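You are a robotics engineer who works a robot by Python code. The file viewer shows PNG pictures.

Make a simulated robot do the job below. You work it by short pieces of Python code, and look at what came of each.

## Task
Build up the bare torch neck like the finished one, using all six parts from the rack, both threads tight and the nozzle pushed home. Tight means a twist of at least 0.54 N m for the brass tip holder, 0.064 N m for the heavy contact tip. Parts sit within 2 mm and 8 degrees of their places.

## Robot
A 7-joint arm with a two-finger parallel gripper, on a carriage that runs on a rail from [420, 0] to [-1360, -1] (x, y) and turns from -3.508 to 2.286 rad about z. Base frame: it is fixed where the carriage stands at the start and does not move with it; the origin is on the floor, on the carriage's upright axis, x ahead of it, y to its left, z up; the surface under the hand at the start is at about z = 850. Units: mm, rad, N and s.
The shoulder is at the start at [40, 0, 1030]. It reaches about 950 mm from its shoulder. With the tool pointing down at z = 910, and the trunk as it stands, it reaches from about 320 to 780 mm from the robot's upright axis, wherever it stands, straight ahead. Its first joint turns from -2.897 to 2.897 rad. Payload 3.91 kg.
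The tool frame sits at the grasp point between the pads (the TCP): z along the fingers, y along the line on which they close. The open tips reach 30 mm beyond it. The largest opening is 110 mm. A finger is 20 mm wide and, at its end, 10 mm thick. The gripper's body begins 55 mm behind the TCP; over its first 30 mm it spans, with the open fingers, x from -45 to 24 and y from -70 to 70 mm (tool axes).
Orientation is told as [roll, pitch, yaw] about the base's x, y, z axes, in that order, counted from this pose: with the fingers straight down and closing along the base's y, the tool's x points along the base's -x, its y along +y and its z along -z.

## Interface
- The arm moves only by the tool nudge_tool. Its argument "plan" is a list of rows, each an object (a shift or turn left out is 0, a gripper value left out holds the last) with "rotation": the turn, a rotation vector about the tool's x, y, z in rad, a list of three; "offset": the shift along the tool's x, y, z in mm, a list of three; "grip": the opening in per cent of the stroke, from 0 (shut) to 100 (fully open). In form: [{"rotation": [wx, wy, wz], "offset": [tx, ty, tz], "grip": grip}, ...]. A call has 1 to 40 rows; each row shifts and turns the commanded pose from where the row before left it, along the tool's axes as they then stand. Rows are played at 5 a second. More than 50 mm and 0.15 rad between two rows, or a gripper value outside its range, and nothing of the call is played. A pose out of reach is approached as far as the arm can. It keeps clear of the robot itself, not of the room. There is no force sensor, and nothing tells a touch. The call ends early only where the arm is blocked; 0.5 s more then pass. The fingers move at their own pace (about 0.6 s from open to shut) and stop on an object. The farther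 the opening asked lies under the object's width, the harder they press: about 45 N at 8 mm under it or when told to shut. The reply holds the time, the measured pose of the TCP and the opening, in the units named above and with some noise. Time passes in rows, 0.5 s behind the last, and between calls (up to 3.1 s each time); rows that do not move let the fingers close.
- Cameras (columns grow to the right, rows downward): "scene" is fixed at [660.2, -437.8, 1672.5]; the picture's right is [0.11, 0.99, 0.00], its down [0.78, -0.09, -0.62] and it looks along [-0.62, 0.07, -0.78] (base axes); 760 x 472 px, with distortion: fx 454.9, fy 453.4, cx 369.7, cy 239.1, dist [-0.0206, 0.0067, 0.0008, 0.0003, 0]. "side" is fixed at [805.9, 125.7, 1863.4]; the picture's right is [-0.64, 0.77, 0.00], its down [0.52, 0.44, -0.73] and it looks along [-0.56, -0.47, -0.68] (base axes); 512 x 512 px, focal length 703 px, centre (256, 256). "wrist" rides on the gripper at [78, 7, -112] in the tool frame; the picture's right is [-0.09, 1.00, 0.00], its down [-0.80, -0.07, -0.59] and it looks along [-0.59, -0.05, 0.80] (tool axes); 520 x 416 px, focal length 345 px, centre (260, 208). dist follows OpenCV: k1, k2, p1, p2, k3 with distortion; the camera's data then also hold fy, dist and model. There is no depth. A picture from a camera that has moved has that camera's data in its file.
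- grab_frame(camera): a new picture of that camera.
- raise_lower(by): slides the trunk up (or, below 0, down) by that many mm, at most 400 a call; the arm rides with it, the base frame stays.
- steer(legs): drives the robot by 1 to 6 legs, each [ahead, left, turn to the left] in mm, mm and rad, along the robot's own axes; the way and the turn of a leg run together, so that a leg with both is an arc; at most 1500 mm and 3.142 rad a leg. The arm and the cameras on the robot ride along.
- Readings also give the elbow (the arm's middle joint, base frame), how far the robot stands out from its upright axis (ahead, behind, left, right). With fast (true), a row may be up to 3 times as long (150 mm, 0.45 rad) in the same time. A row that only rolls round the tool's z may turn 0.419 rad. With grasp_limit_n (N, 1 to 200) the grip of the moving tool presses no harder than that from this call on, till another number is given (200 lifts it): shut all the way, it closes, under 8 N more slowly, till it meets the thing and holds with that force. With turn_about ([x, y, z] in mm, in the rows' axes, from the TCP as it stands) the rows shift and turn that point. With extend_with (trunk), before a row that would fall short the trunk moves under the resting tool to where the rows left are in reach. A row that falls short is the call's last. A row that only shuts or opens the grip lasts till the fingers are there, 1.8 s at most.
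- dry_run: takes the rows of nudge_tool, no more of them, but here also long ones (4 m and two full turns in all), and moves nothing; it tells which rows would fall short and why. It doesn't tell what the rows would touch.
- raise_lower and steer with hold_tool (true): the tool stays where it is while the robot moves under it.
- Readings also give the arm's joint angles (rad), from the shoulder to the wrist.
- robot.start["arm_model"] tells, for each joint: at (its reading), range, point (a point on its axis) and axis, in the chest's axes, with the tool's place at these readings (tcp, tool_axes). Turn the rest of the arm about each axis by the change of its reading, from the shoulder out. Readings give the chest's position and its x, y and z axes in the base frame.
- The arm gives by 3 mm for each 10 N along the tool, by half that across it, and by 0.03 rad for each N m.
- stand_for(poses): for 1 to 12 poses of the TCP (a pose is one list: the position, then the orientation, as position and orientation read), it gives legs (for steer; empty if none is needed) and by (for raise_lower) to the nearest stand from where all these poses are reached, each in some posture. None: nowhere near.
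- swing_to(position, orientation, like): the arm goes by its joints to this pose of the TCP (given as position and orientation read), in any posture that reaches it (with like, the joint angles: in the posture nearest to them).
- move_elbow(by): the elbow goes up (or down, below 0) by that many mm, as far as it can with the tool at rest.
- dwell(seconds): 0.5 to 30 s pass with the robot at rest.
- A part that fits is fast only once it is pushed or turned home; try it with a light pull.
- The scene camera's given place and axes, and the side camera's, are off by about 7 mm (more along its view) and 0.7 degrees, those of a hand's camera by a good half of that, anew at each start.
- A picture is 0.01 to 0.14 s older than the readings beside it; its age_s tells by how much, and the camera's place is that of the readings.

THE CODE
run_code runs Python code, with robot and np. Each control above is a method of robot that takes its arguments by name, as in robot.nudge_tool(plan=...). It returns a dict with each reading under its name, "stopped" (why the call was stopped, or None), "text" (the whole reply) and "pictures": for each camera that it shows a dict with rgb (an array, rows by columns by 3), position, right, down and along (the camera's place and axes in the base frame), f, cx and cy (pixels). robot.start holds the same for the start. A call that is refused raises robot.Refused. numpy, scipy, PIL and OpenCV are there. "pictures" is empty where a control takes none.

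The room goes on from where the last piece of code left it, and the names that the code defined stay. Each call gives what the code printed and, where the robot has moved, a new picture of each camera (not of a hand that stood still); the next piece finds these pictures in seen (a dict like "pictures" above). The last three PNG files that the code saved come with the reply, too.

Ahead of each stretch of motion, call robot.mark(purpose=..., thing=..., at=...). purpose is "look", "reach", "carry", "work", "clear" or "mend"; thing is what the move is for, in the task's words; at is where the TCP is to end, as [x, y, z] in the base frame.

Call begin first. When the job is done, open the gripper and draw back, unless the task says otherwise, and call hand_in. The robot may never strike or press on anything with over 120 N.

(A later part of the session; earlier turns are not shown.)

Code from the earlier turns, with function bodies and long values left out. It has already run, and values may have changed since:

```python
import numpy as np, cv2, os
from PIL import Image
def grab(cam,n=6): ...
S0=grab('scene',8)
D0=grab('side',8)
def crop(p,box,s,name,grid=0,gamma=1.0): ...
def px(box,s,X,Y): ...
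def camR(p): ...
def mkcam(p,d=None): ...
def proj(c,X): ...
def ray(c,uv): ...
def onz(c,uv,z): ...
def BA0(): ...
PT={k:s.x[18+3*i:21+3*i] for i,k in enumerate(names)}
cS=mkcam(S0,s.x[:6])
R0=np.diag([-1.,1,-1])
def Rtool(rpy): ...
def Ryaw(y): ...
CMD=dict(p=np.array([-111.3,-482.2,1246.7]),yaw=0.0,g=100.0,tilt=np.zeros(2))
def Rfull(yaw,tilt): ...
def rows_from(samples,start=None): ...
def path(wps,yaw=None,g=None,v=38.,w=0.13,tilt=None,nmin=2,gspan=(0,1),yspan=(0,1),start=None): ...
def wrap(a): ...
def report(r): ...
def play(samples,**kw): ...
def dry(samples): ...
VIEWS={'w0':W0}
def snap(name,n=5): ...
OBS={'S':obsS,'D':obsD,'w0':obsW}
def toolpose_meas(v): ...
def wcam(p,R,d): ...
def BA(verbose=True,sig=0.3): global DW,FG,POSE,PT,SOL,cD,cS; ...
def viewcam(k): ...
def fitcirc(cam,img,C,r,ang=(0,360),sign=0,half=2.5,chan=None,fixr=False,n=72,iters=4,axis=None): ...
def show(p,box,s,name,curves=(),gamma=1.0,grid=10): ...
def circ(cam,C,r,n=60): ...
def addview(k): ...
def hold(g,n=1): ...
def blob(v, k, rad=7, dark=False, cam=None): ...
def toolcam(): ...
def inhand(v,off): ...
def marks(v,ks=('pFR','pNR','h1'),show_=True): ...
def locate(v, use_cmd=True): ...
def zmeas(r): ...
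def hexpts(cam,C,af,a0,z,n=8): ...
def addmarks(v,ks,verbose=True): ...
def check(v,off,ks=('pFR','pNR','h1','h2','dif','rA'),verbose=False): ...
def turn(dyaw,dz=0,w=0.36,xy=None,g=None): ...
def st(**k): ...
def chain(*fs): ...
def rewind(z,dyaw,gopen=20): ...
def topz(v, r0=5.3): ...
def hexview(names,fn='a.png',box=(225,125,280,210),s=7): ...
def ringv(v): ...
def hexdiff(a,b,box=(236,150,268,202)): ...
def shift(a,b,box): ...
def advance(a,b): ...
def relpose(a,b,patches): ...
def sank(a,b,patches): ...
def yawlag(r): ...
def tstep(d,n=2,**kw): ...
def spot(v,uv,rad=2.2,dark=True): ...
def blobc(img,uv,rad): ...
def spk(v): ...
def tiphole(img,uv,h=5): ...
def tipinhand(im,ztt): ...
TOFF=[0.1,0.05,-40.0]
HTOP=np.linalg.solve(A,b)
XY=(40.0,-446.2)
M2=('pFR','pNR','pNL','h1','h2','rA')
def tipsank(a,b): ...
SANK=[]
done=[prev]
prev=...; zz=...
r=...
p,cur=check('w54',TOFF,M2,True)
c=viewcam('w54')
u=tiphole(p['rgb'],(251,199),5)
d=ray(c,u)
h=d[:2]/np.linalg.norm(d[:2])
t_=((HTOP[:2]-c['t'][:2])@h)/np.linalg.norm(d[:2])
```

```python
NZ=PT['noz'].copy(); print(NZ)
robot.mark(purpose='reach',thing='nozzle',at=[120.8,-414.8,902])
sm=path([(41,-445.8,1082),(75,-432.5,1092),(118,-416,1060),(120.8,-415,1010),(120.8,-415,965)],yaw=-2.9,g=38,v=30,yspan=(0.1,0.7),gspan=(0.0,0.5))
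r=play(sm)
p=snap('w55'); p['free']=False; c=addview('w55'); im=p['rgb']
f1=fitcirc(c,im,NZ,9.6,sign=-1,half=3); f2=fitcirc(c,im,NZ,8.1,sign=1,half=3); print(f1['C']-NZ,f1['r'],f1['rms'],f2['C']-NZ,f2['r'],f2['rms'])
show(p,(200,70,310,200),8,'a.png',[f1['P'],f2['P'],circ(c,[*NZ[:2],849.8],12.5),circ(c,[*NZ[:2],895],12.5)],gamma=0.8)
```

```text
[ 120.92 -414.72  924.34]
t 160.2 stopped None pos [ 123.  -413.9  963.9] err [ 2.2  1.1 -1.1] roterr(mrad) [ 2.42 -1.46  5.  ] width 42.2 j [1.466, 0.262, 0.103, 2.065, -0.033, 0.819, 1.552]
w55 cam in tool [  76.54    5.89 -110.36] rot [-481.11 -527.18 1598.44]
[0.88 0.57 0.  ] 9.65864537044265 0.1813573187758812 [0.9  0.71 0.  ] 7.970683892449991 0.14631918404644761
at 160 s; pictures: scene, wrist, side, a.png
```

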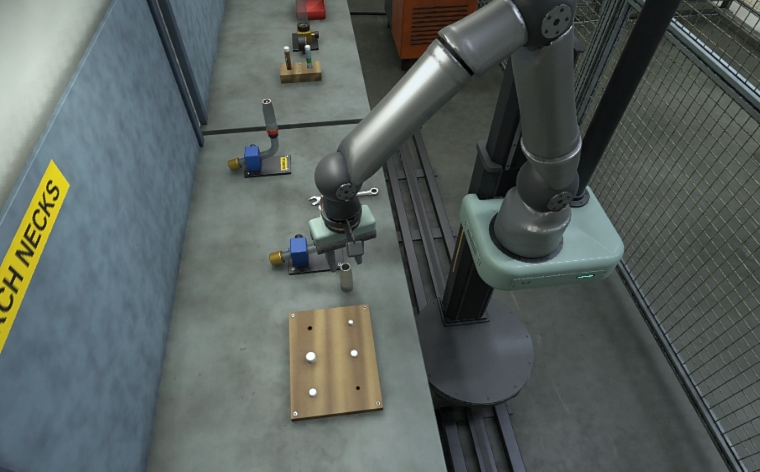

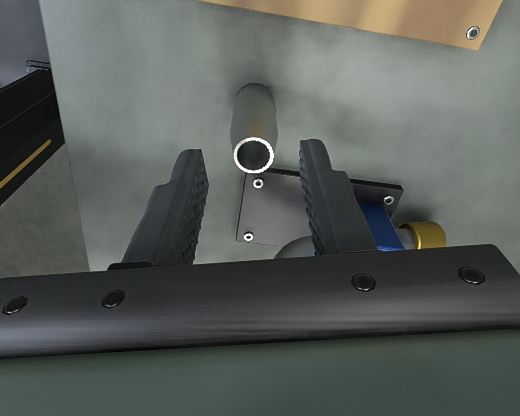

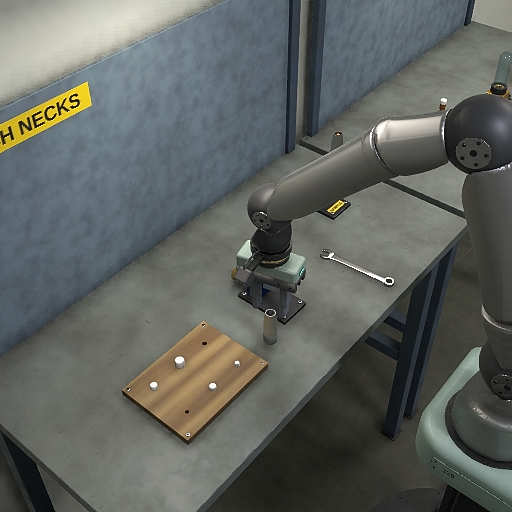

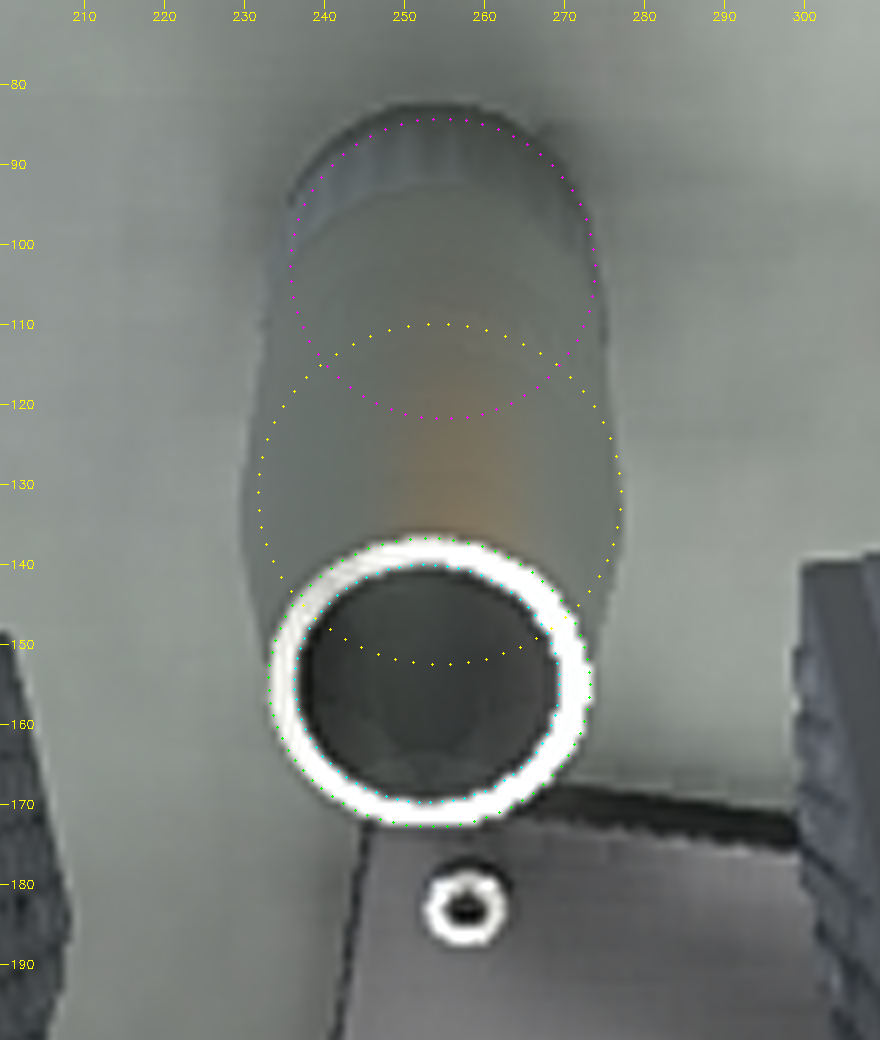

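```python
OBS['w55']['noz']=(f1['uv']+f2['uv'])/2
addmarks('w55',('pNR','pFR','pNL','rA'))
for v in ('w20','w26','w47','w1'):
    f=fitcirc(viewcam(v),VIEWS[v]['rgb'],NZ,8.0,sign=1,half=2); print(v,f['C']-NZ,f['r'],f['rms'])
    if f['rms']<0.35: OBS[v]['noz']=f['uv']
for v in ('w44','w45','w48','w49','w50','w51','w54','w38b','w42'): OBS.pop(v,None)
PW={k:POSE[k] for k in POSE}
BA(False); tc=toolcam(); PW.update(POSE); POSE.update(PW)
NZ=PT['noz'].copy(); N=PT['neck']; print(NZ,N,POSE['w55'][0]-CMD['p'])
r=play(path([(120.5,-415.1,935),(120.5,-415.1,903)],v=16,g=33))
p=snap('w56'); p['free']=False; c=addview('w56'); im=p['rgb']
f1=fitcirc(c,im,NZ,9.6,sign=-1,half=4); f2=fitcirc(c,im,NZ,8.0,sign=1,half=4); print(f1['C']-NZ,f1['r'],f1['rms'],f2['C']-NZ,f2['r'],f2['rms'])
OBS['w56']['noz']=(f1['uv']+f2['uv'])/2; cur=addmarks('w56',('pNR','pFR','pNL','rA')); locate('w56')
print('in hand',R0@POSE['w56'][1].T@(NZ-POSE['w56'][0]))
show(p,(190,100,320,260),6,'a.png',[f1['P'],f2['P']]+cur,gamma=0.8)
```

```text
pNR [0.5  0.63] 3.69 0.22 ok
  pFR [0.39 0.62] 3.79 0.21 ok
  pNL [0.7  0.81] 3.82 0.19 ok
  rA [0.28 1.03] 2.01 0.45 drop
w20 [0.27 0.17 0.  ] 7.93502078451137 0.20819824282217145
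w26 [0.13 0.2  0.  ] 7.904477397470441 0.20325801538895305
w47 [ 0.34 -0.19  0.  ] 8.03686562524553 0.10696413058853385
w1 [0.18 0.1  0.  ] 7.9314168600327 0.08163392357408719
cost 165.9 n 757 DW [-1.22  2.35  1.95  4.68  6.8   5.82] sd [0.2  0.14 0.47 0.78 0.69 0.72] fg [-0.38  0.86 -0.05]
[ 121.24 -414.61  924.1 ] [  40.09 -445.58  989.72] [ 1.13  0.93 -1.56]
t 161.9 stopped None pos [ 121.5 -415.5  904.8] err [ 1.  -0.4  1.8] roterr(mrad) [ 2.42 -1.46  3.  ] width 36.1 j [1.478, 0.372, 0.115, 2.114, -0.066, 0.66, 1.578]
w56 cam in tool [  78.49    5.4  -110.55] rot [-482.91 -527.46 1595.86]
[-0.05 -0.67  0.  ] 9.649230990660485 0.6257250939909106 [ 0.02 -0.69  0.  ] 8.161181349308583 0.2466446677802184
  pNR [-1.79 -2.69] 3.78 0.81 drop
w56 pose [ 121.4  -414.2   904.14] -cmd [0.9  0.9  1.14] rot-cmd [ 1.82 -0.59  3.13] sd [0.41 0.07 0.48] cost 2.7
in hand [ 0.23  0.33 19.96]
at 162 s; pictures: scene, wrist, side, a.png
```

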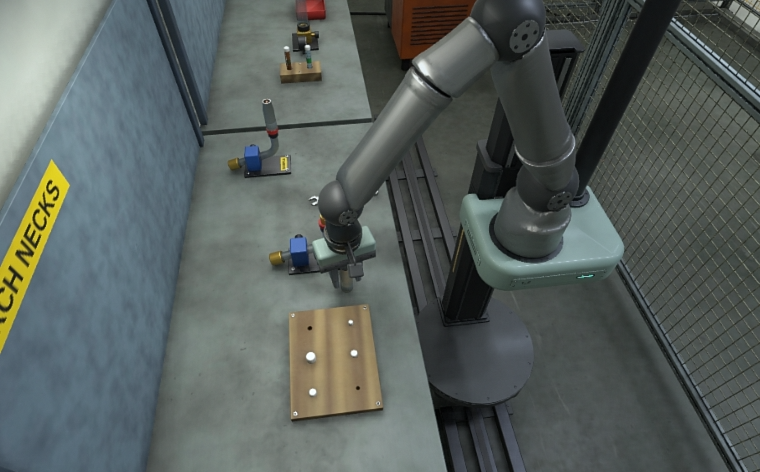

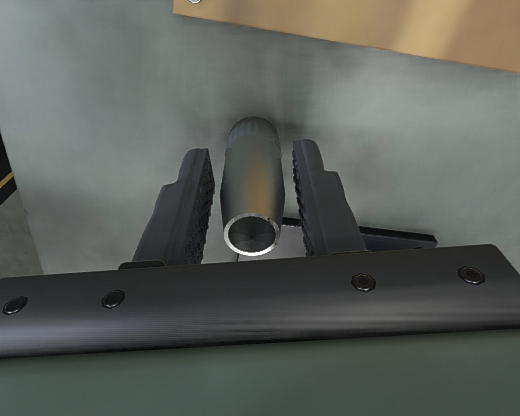

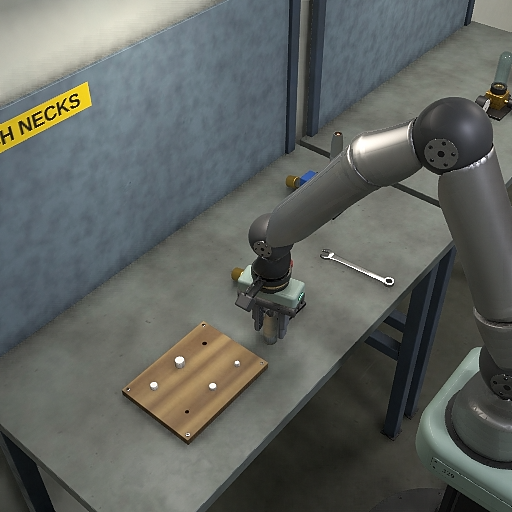

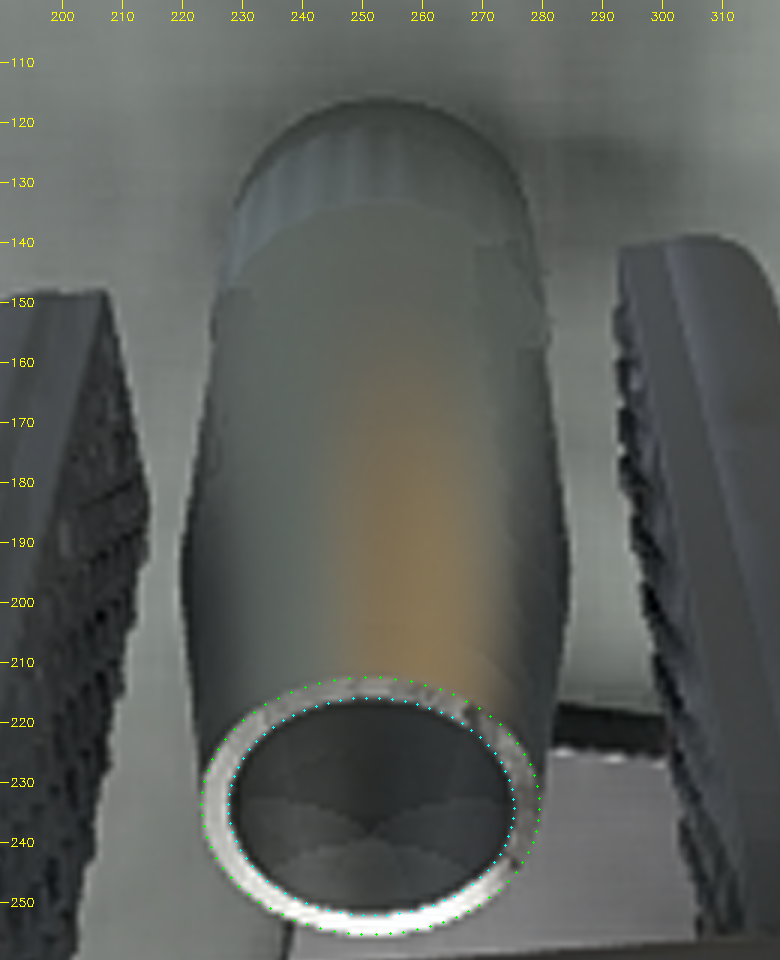

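```python
r=play([st(g=0)],grasp_limit_n=200)
p=snap('w57',3); im=p['rgb']
f2=fitcirc(tc,im,[0.2,0.2,20],8.05,sign=1,half=3); f3=fitcirc(tc,im,[0.2,0.2,-54.4],13,ang=(120,240),sign=1,half=2.5,fixr=True); print(f2['C'],f2['r'],f2['rms'],f3['C'],f3['rms'])
assert 23<r['width']<27
robot.mark(purpose='carry',thing='nozzle',at=[40.2,-445.7,1028])
sm=chain(lambda:path([(120,-415.3,1000),(100,-423,1095),(58,-439,1125),(40.0,-446.2,1116)],v=34),lambda:path([(40.0,-446.2,1079)],v=10))
r=play(sm)
NOFF=[0.25,0.1,-54.4]
p,cur=check('w58',NOFF,('pFR','pNR','pNL'),True); c=viewcam('w58'); im=p['rgb']
f2=fitcirc(tc,im,[0.2,0.2,20],8.05,sign=1,half=3); print(f2['C'],f2['r'],f2['rms'])
show(p,(205,70,305,200),8,'a.png',[circ(tc,NOFF,13),circ(c,[*N[:2],973.2],13.6)]+cur,gamma=0.8)
```

```text
t 162.5 stopped None pos [ 121.5 -415.5  904.9] err [ 1.  -0.4  1.9] roterr(mrad) [ 2.42 -1.46  3.  ] width 24.6 j [1.478, 0.372, 0.115, 2.114, -0.066, 0.66, 1.578]
w57 cam in tool [  78.51    5.3  -110.55] rot [-482.98 -527.34 1595.82]
[ 0.17  0.01 20.  ] 8.14844216702911 0.2321173856752456 [  0.01   0.12 -54.4 ] 0.2946243381670999
t 166.2 stopped None pos [  40.5 -446.3 1080.6] err [ 0.5 -0.1  1.6] roterr(mrad) [ 2.42 -1.46  3.  ] width 24.6 j [1.623, 0.173, 0.059, 1.82, -0.009, 1.15, 1.337]
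w58 cam in tool [  78.85    5.59 -109.95] rot [-481.98 -524.76 1597.91]
w58 pose [  40.59 -445.59 1079.11] -cmd [0.59 0.61 0.11] rot-cmd [ 1.36 -1.88  2.44] sd [0.18 0.17 0.38] cost 4.6
  pFR [-0.05 -0.08] 3.76 0.14 ok
  pNR [0.03 0.1 ] 3.65 0.22 ok
  pNL [-0.   -0.05] 3.55 0.13 ok
w58 pose [  40.6  -445.59 1079.11] -cmd [0.6  0.61 0.11] rot-cmd [ 1.36 -1.88  2.44] sd [0.18 0.17 0.38] cost 4.6
w58 ['pFR', 'pNR', 'pNL'] part-neck [ 0.39 -0.1  34.99]
[ 0.19  0.02 20.  ] 8.14517414866154 0.14341617238833212
at 166 s; pictures: scene, wrist, side, a.png
```

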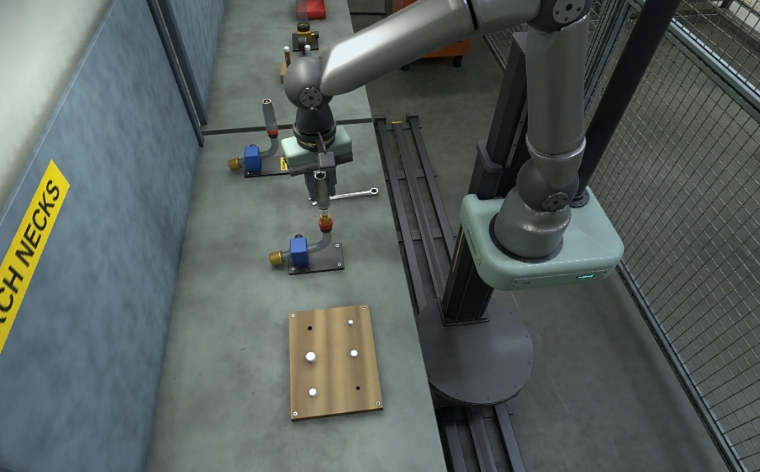

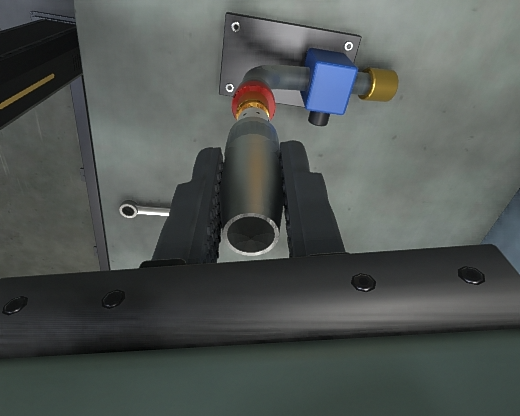

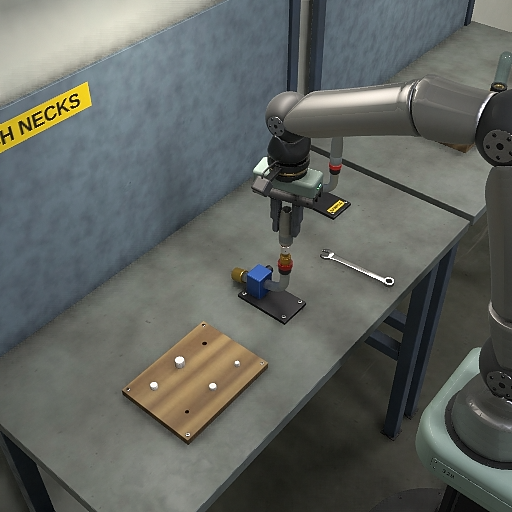

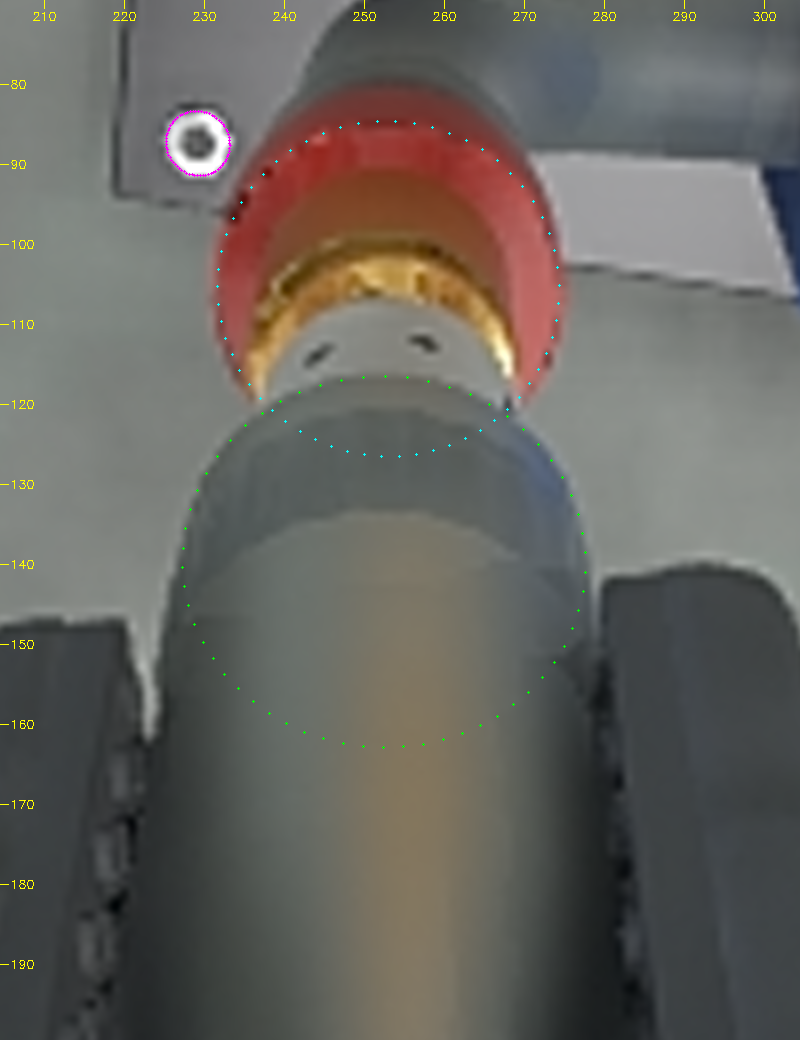

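```python
r=play(path([(39.7,-446.15,1066)],v=5))
e=zmeas(r)-CMD['p']; print(e)
if e[2]<2.5 and not r['stopped']:
    r=play(path([(39.7,-446.15,1038)],v=6))
p,cur=check('w59',NOFF,('pFR','pNR','pNL')); c=viewcam('w59'); im=p['rgb']
f2=fitcirc(tc,im,[0.2,0.2,20],8.05,sign=1,half=3); print(f2['C'],f2['r'],f2['rms'])
show(p,(205,90,305,260),6,'a.png',[circ(tc,NOFF,13)]+cur,gamma=0.8)
```

```text
t 167.2 stopped None pos [  40.6 -445.9 1065.4] err [ 0.9   0.25 -0.6 ] roterr(mrad) [ 2.42 -1.46  3.  ] width 24.6 j [1.62, 0.185, 0.056, 1.845, -0.009, 1.115, 1.335]
[ 0.12  0.86 -0.92]
t 168.7 stopped None pos [  40.4 -445.7 1039.5] err [0.7  0.45 1.5 ] roterr(mrad) [ 0.48 -1.94  3.  ] width 24.6 j [1.613, 0.209, 0.047, 1.888, -0.009, 1.045, 1.333]
w59 cam in tool [  77.76    6.06 -110.64] rot [-480.78 -525.76 1599.07]
w59 pose [  40.16 -445.52 1039.57] -cmd [0.46 0.63 1.57] rot-cmd [-0.15 -2.38  2.04] sd [0.17 0.16 0.36] cost 4.3
w59 pose [  40.16 -445.52 1039.58] -cmd [0.46 0.63 1.58] rot-cmd [-0.15 -2.38  2.04] sd [0.17 0.16 0.36] cost 4.4
w59 ['pFR', 'pNL'] part-neck [-0.02 -0.1  -4.53]
[ 0.19  0.02 20.  ] 8.140141091626806 0.14215616613314633
at 169 s; pictures: scene, wrist, side, a.png
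```

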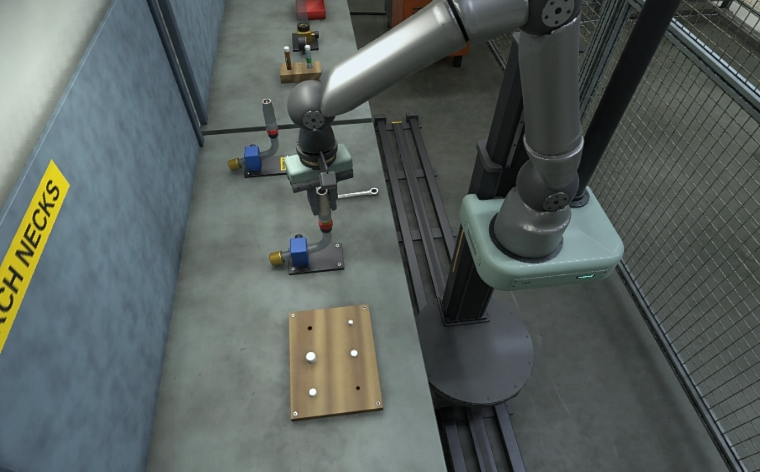

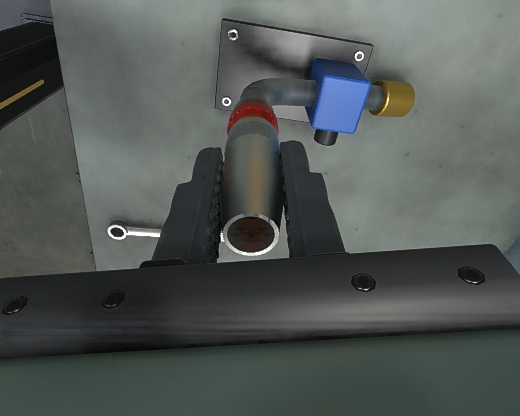

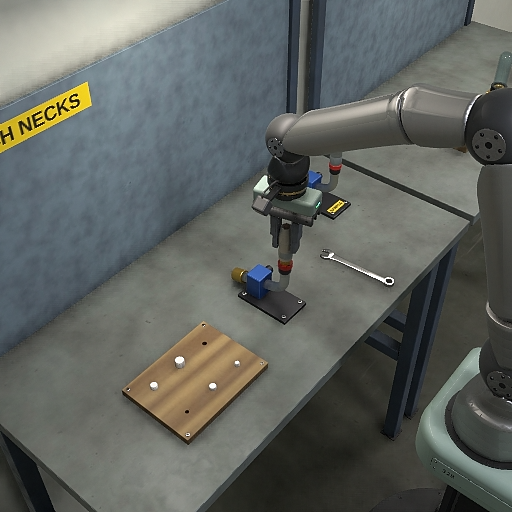

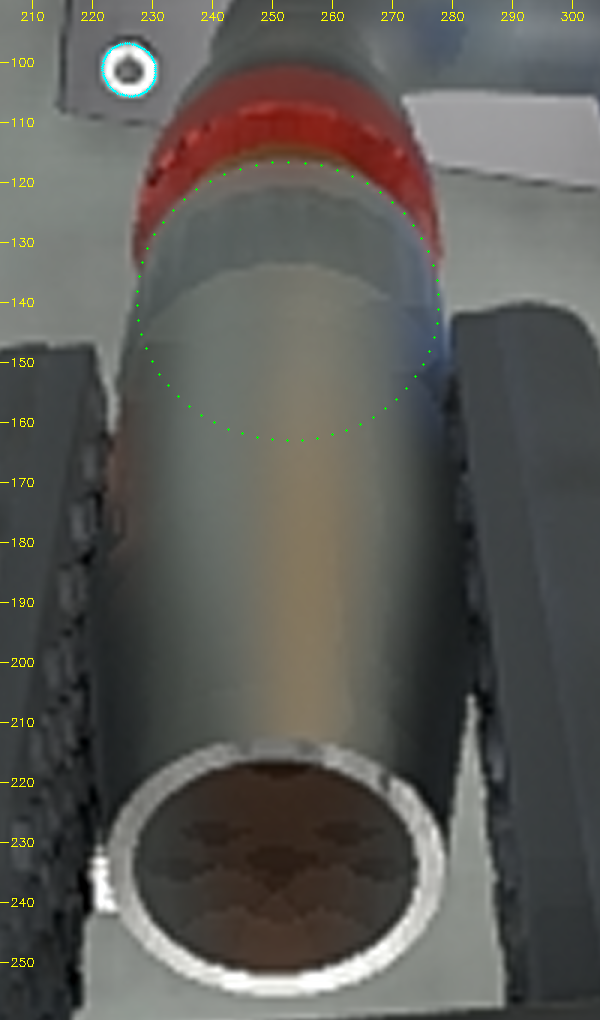

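```python
robot.mark(purpose='work',thing='nozzle',at=[40.1,-445.6,1027.6])
r=play(path([(39.7,-446.15,1021.5)],v=4.5))
p,cur=check('w60',NOFF,('pFR','pNR','pNL')); c=viewcam('w60'); im=p['rgb']
f2=fitcirc(tc,im,[0.2,0.2,20],8.05,sign=1,half=3); print(f2['C'],f2['r'],f2['rms'])
print('nozzle bottom z',inhand('w60',NOFF)[2])
show(p,(205,90,305,260),6,'a.png',[circ(tc,NOFF,13)]+cur,gamma=0.8)
```

```text
t 170.0 stopped None pos [  41.1 -445.6 1028.7] err [1.4  0.55 7.2 ] roterr(mrad) [ 0.48 -1.94  3.  ] width 24.6 j [1.607, 0.223, 0.042, 1.904, -0.009, 1.014, 1.335]
w60 cam in tool [  77.3     8.31 -111.75] rot [-483.26 -524.4  1597.7 ]
w60 pose [  40.24 -445.53 1028.62] -cmd [0.54 0.62 7.12] rot-cmd [-0.96 -2.1   2.57] sd [0.15 0.14 0.31] cost 6.3
w60 pose [  40.24 -445.54 1028.61] -cmd [0.54 0.61 7.11] rot-cmd [-0.96 -2.1   2.56] sd [0.15 0.14 0.31] cost 6.4
w60 ['pFR', 'pNR', 'pNL'] part-neck [  0.05  -0.17 -15.51]
[ 0.18  0.02 20.  ] 8.123116755378739 0.15128322256759155
nozzle bottom z 974.2090079150042
at 170 s; pictures: scene, wrist, side, a.png
```

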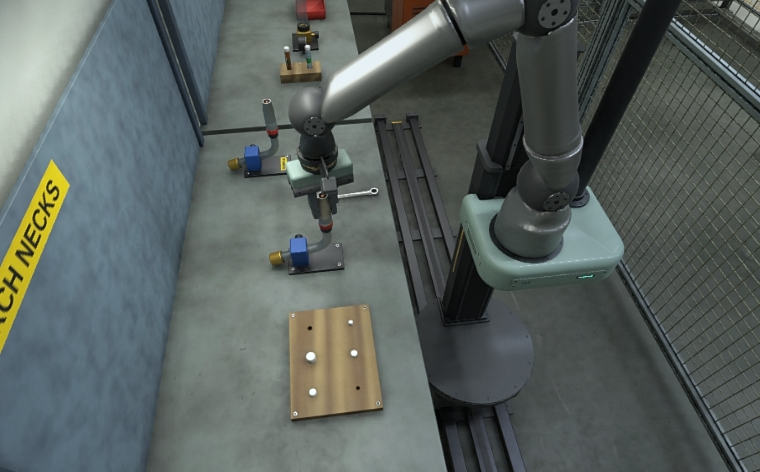

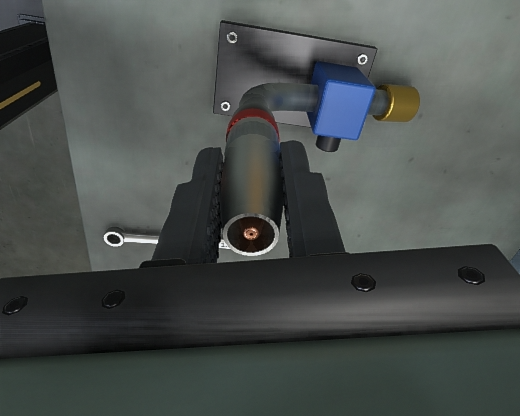

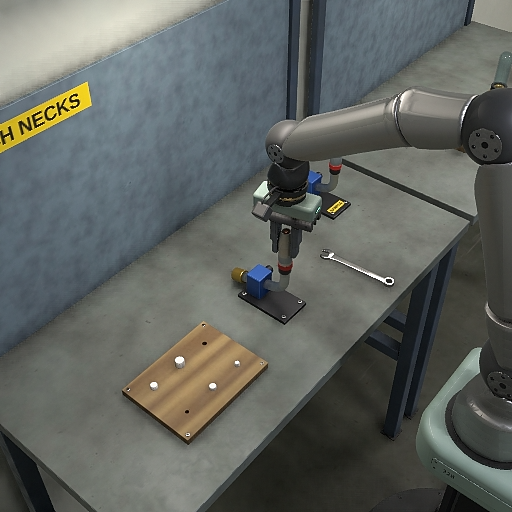

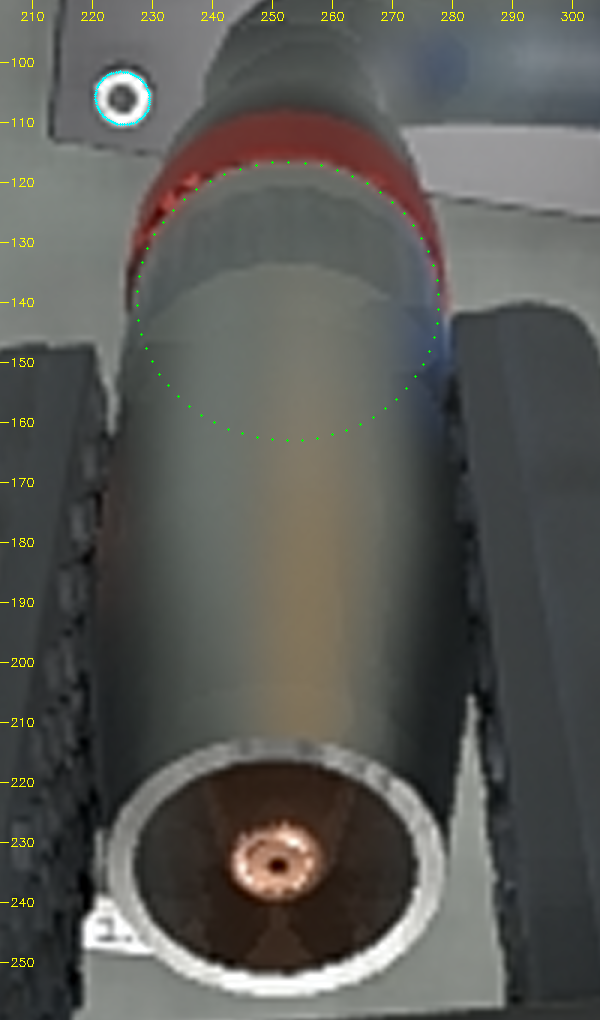

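```python
r=play(path([(39.7,-446.15,1017)],nmin=3))
p,cur=check('w61',NOFF,('pFR','pNR','pNL')); c=viewcam('w61'); im=p['rgb']
f2=fitcirc(tc,im,[0.2,0.2,20],8.05,sign=1,half=3); print(f2['C'],f2['r'],f2['rms'])
print('nozzle bottom z',inhand('w61',NOFF)[2])
for v in ('w60','w61'):
    f=fitcirc(tc,VIEWS[v]['rgb'],[0.2,0.2,20],8.05,sign=1,half=3); u=tiphole(VIEWS[v]['rgb'],(251,234),3); print(v,'tip minus mouth px',u-f['uv'])
print('ring shift',shift('w60','w61',(232,103,274,114)),'nozzle shift',shift('w60','w61',(225,208,278,258)))
hexview(['w60','w61'],box=(215,95,290,260),s=6)
```

```text
t 170.7 stopped None pos [  41.1 -445.6 1028.7] err [ 1.4   0.55 11.7 ] roterr(mrad) [ 0.48 -1.94  3.  ] width 24.6 j [1.607, 0.225, 0.042, 1.902, -0.009, 1.016, 1.335]
w61 cam in tool [  77.38    8.43 -111.75] rot [-482.99 -524.93 1597.5 ]
w61 pose [  40.27 -445.48 1028.67] -cmd [ 0.57  0.67 11.67] rot-cmd [-0.71 -1.96  2.51] sd [0.15 0.14 0.31] cost 6.2
w61 pose [  40.26 -445.48 1028.67] -cmd [ 0.56  0.67 11.67] rot-cmd [-0.71 -1.96  2.51] sd [0.15 0.14 0.31] cost 6.3
w61 ['pFR', 'pNR', 'pNL'] part-neck [  0.06  -0.1  -15.45]
[ 0.19  0.04 20.  ] 8.134406604965944 0.15693833254388742
nozzle bottom z 974.269907875677
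w60 tip minus mouth px [ 0.43 -1.09]
w61 tip minus mouth px [ 0.38 -1.07]
ring shift [-0.02  0.01] nozzle shift [0.02 0.02]
at 171 s; pictures: scene, wrist, side, a.png
```

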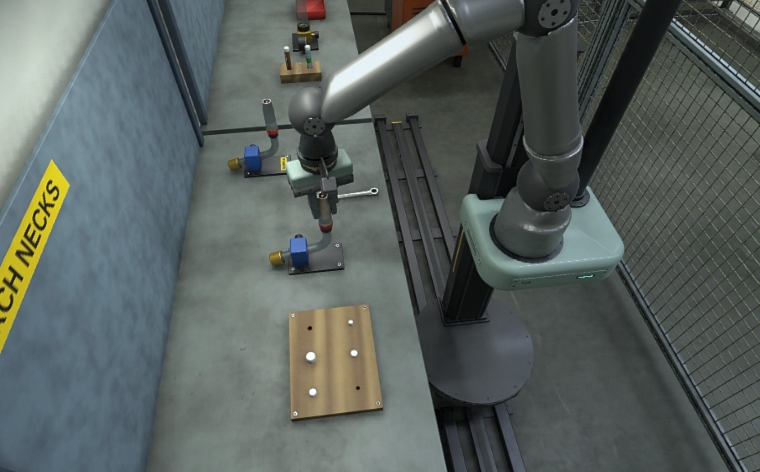

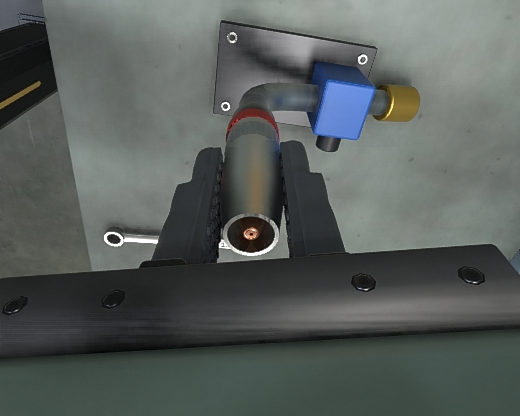

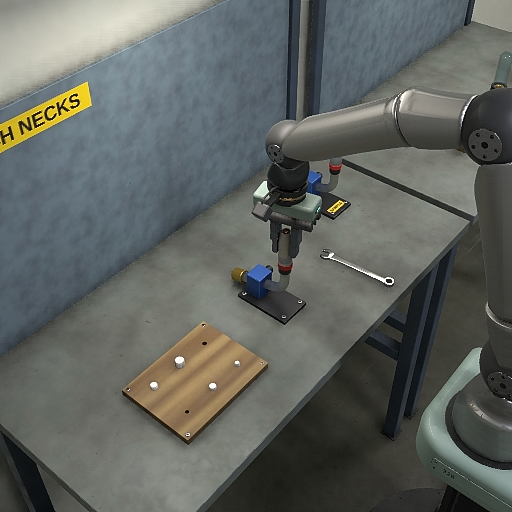

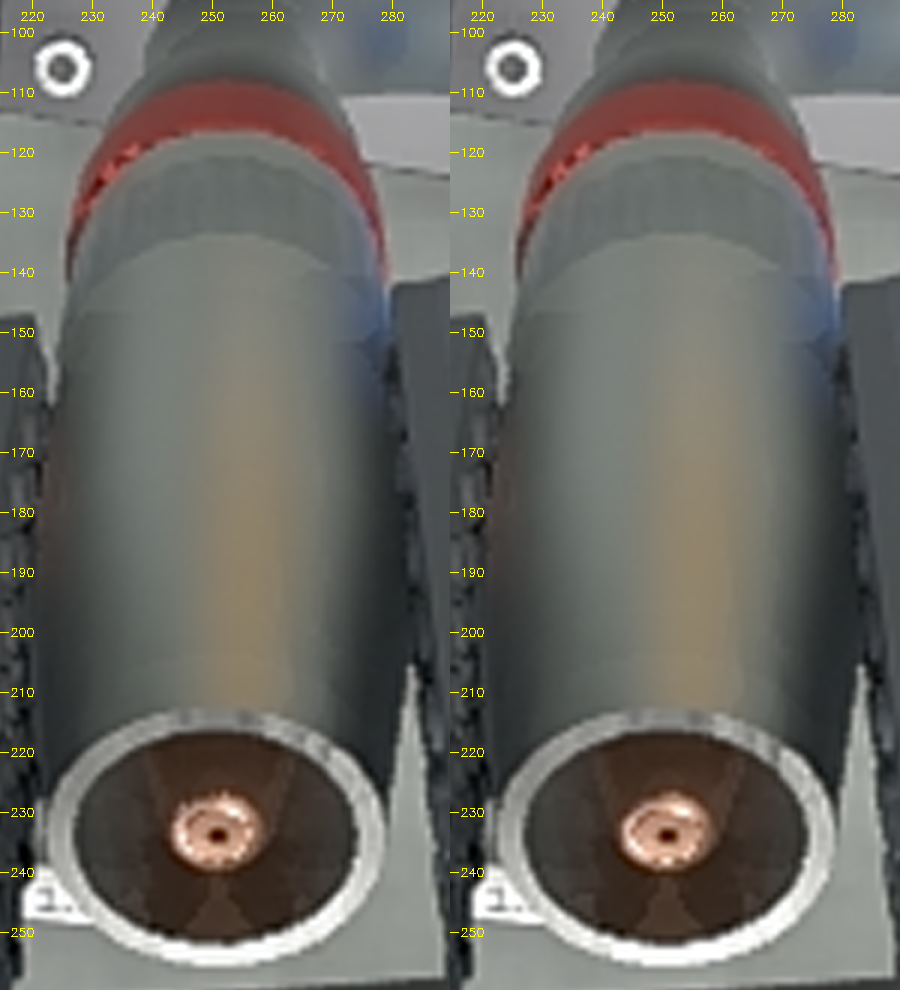

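```python
r=play(path([(39.7,-446.15,1030.3)],nmin=4,v=5))
p,cur=check('w62',NOFF,('pFR','pNR','pNL'))
f=fitcirc(tc,p['rgb'],[0.2,0.2,20],8.05,sign=1,half=3); u=tiphole(p['rgb'],(251,234),3); print('tip minus mouth px',u-f['uv'])
print('ring shift',shift('w61','w62',(232,103,274,114)),'nozzle shift',shift('w61','w62',(225,208,278,258)))
hexview(['w61','w62'],box=(215,95,290,260),s=6)
```

```text
t 171.6 stopped None pos [  41.1 -445.7 1028.7] err [ 1.4   0.45 -1.6 ] roterr(mrad) [ 0.96 -3.88  3.  ] width 24.6 j [1.606, 0.222, 0.038, 1.904, -0.007, 1.018, 1.332]
w62 cam in tool [  77.43    8.29 -111.59] rot [-483.59 -526.09 1596.98]
w62 pose [  40.03 -445.6  1028.5 ] -cmd [ 0.33  0.55 -1.8 ] rot-cmd [-0.11 -3.27  2.77] sd [0.15 0.14 0.31] cost 6.6
w62 pose [  40.03 -445.6  1028.5 ] -cmd [ 0.33  0.55 -1.8 ] rot-cmd [-0.11 -3.27  2.77] sd [0.15 0.14 0.31] cost 6.6
w62 ['pFR', 'pNR', 'pNL'] part-neck [ -0.1   -0.19 -15.62]
tip minus mouth px [ 0.18 -1.09]
ring shift [0.05 0.04] nozzle shift [-0.01 -0.01]
at 172 s; pictures: scene, wrist, side, a.png
```

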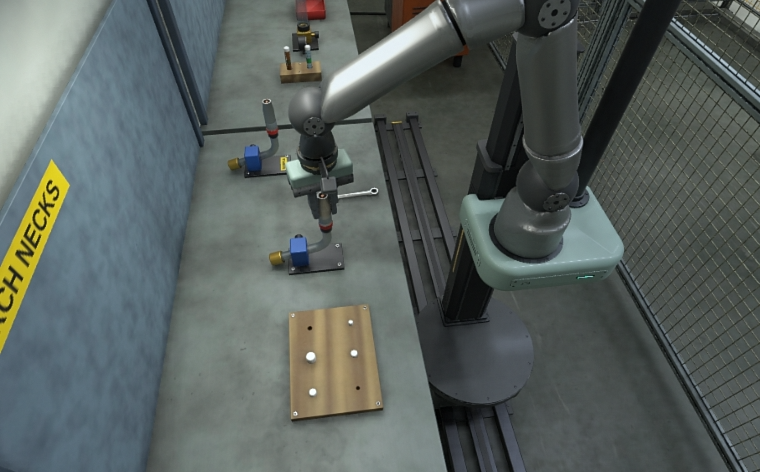

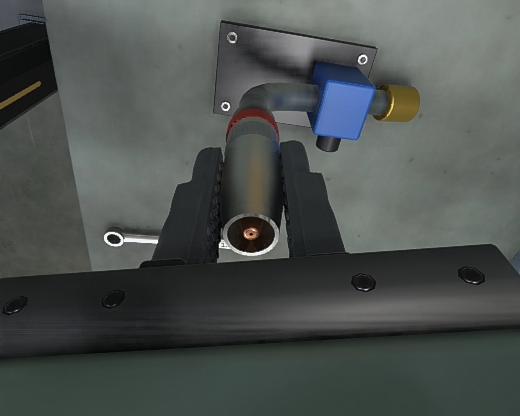

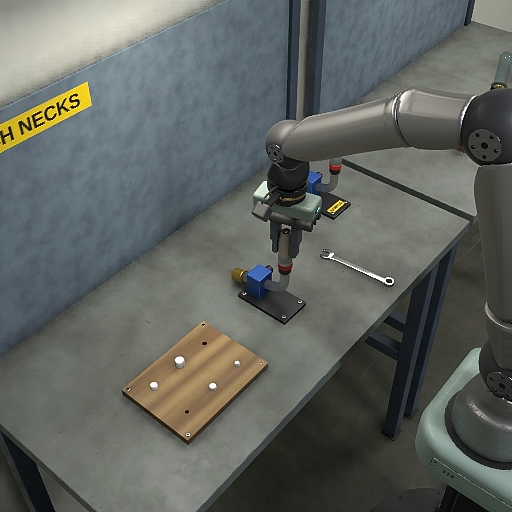

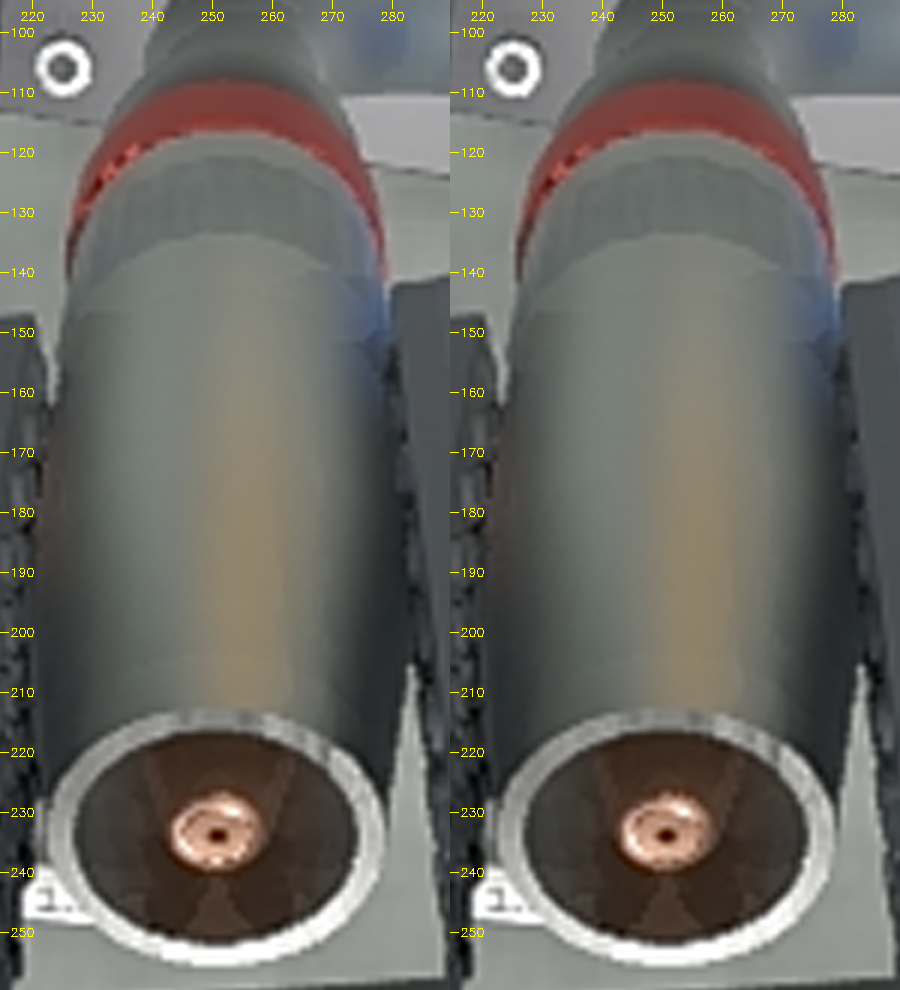

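```python
robot.mark(purpose='clear',thing='nozzle',at=[40,-446,1210])
sm=chain(lambda:[st(p=[39.7,-446.15,1028.8],g=45)],lambda:[st()],lambda:path([(39.7,-446.15,1210)],g=100,v=36))
r=play(sm)
S1=grab('scene',8); D1=grab('side',8)
SN=np.array([PT['samp'][0],PT['samp'][1]]); print(PT['samp'])
def stack(cam,xy): return [circ(cam,[*xy,1048.7],9.6,24),circ(cam,[*xy,974],13.7,24)]
a=show(S1,(305,180,345,250),11,None,stack(cS,N[:2])); b=show(S1,(250,85,290,155),11,None,stack(cS,SN))
Image.fromarray(np.hstack([a,b])).save('a.png')
a=show(D1,(265,215,305,290),11,None); b=show(D0,(316,120,356,195),11,None)
Image.fromarray(np.hstack([a,b])).save('b.png')
dd=np.abs(S1['rgb']-S0['rgb']).mean(2); Image.fromarray(np.clip(dd*4,0,255).astype(np.uint8)).save('c.png')
```

```text
t 173.9 stopped None pos [  39.7 -446.2 1210. ] err [ 0.   -0.05  0.  ] roterr(mrad) [ 1.44 -5.83  1.  ] width 109.8 j [1.564, 0.124, -0.01, 1.513, 0.005, 1.508, 1.325]
[-280.86 -556.5  1048.03]
at 174 s; pictures: scene, wrist, side, a.png, b.png, c.png
```

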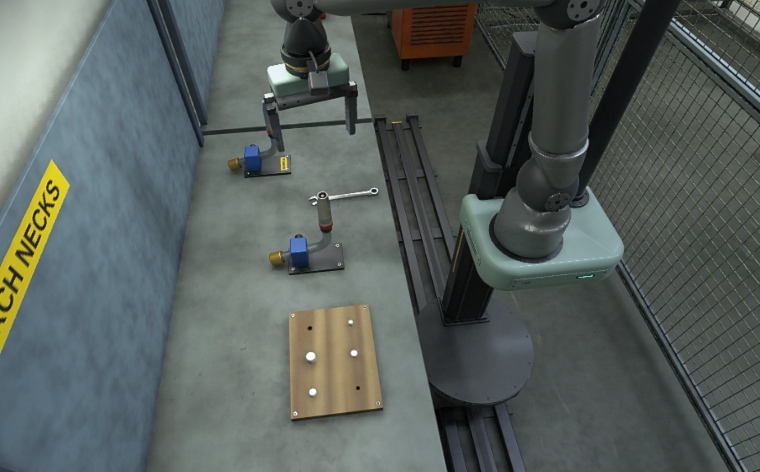

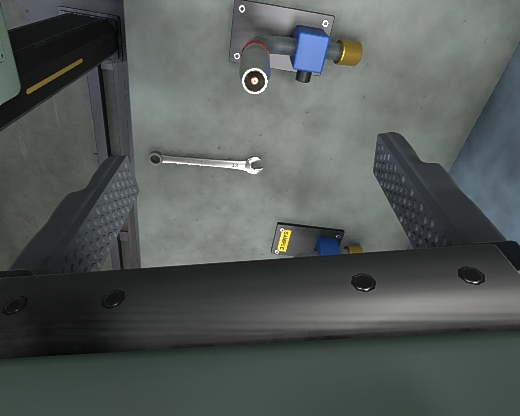

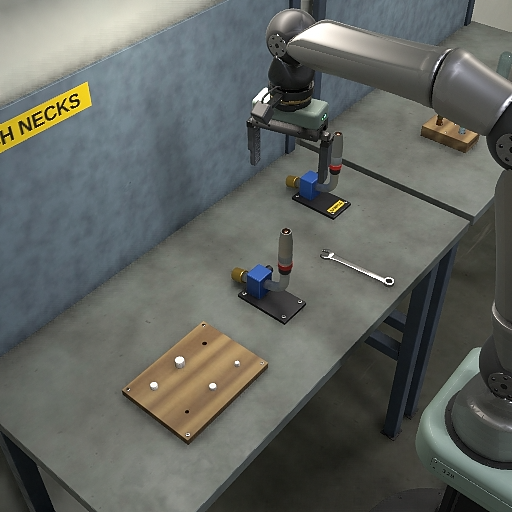

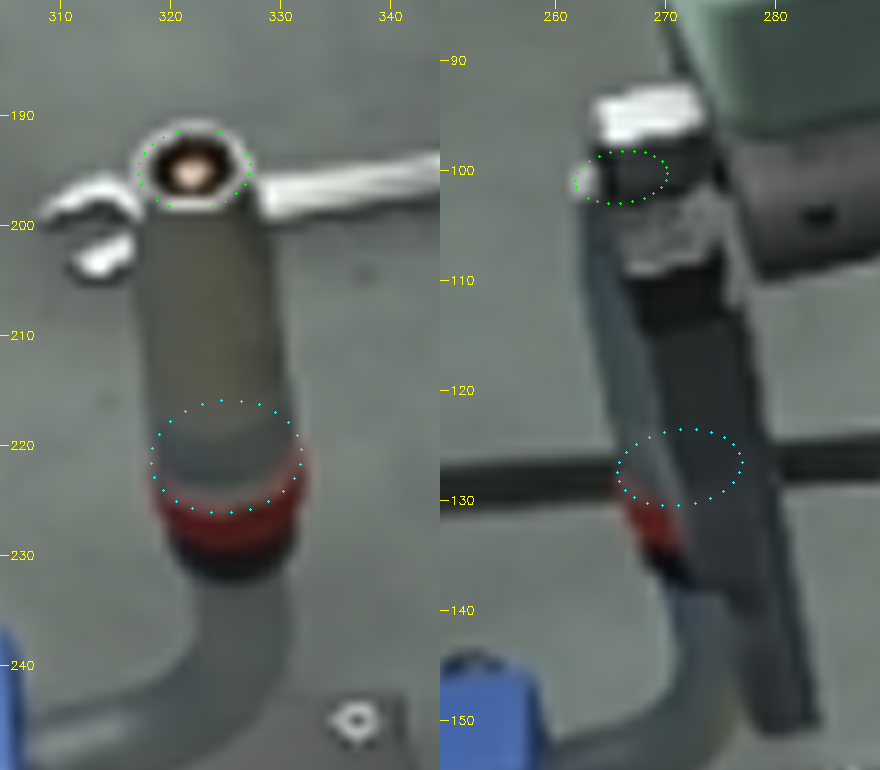

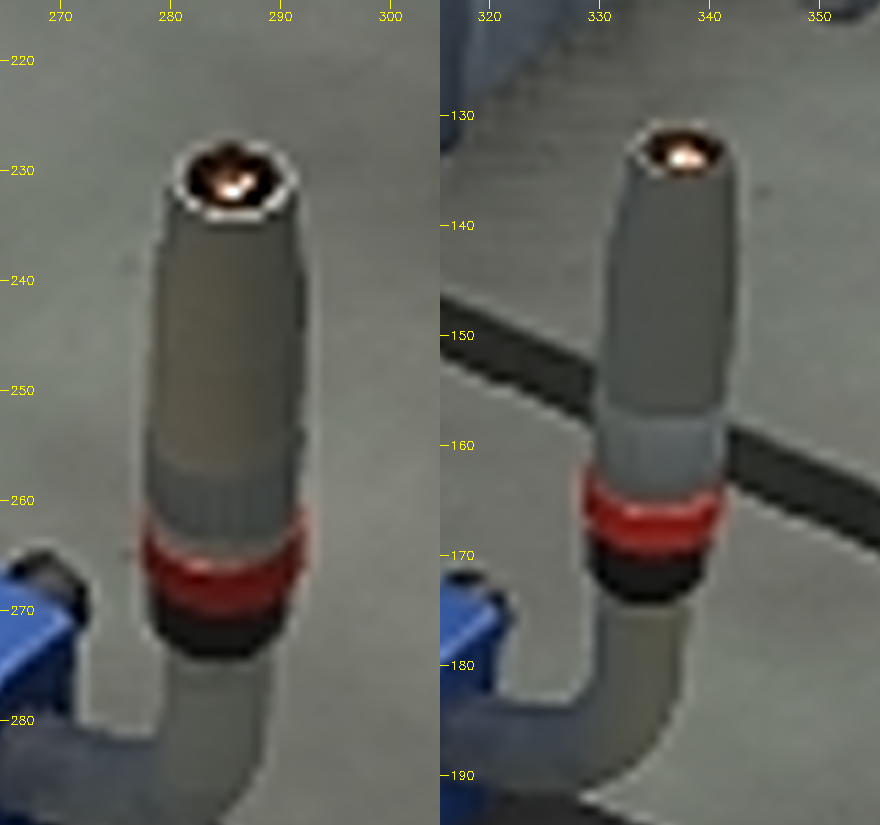

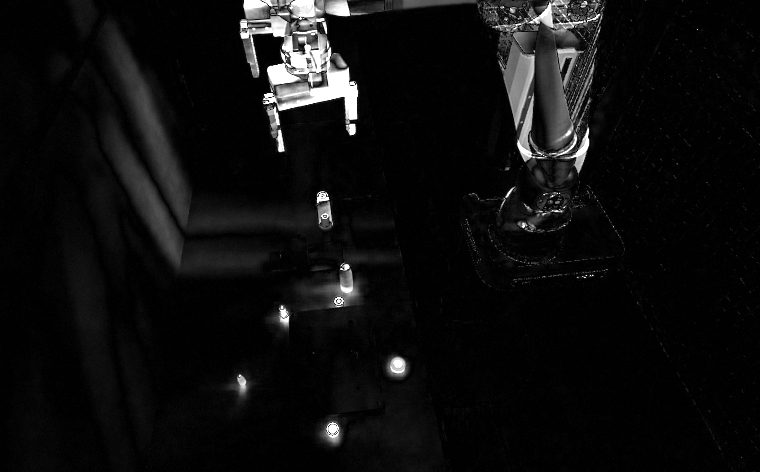

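Request:
hand_in()

```text
Handed in.
```

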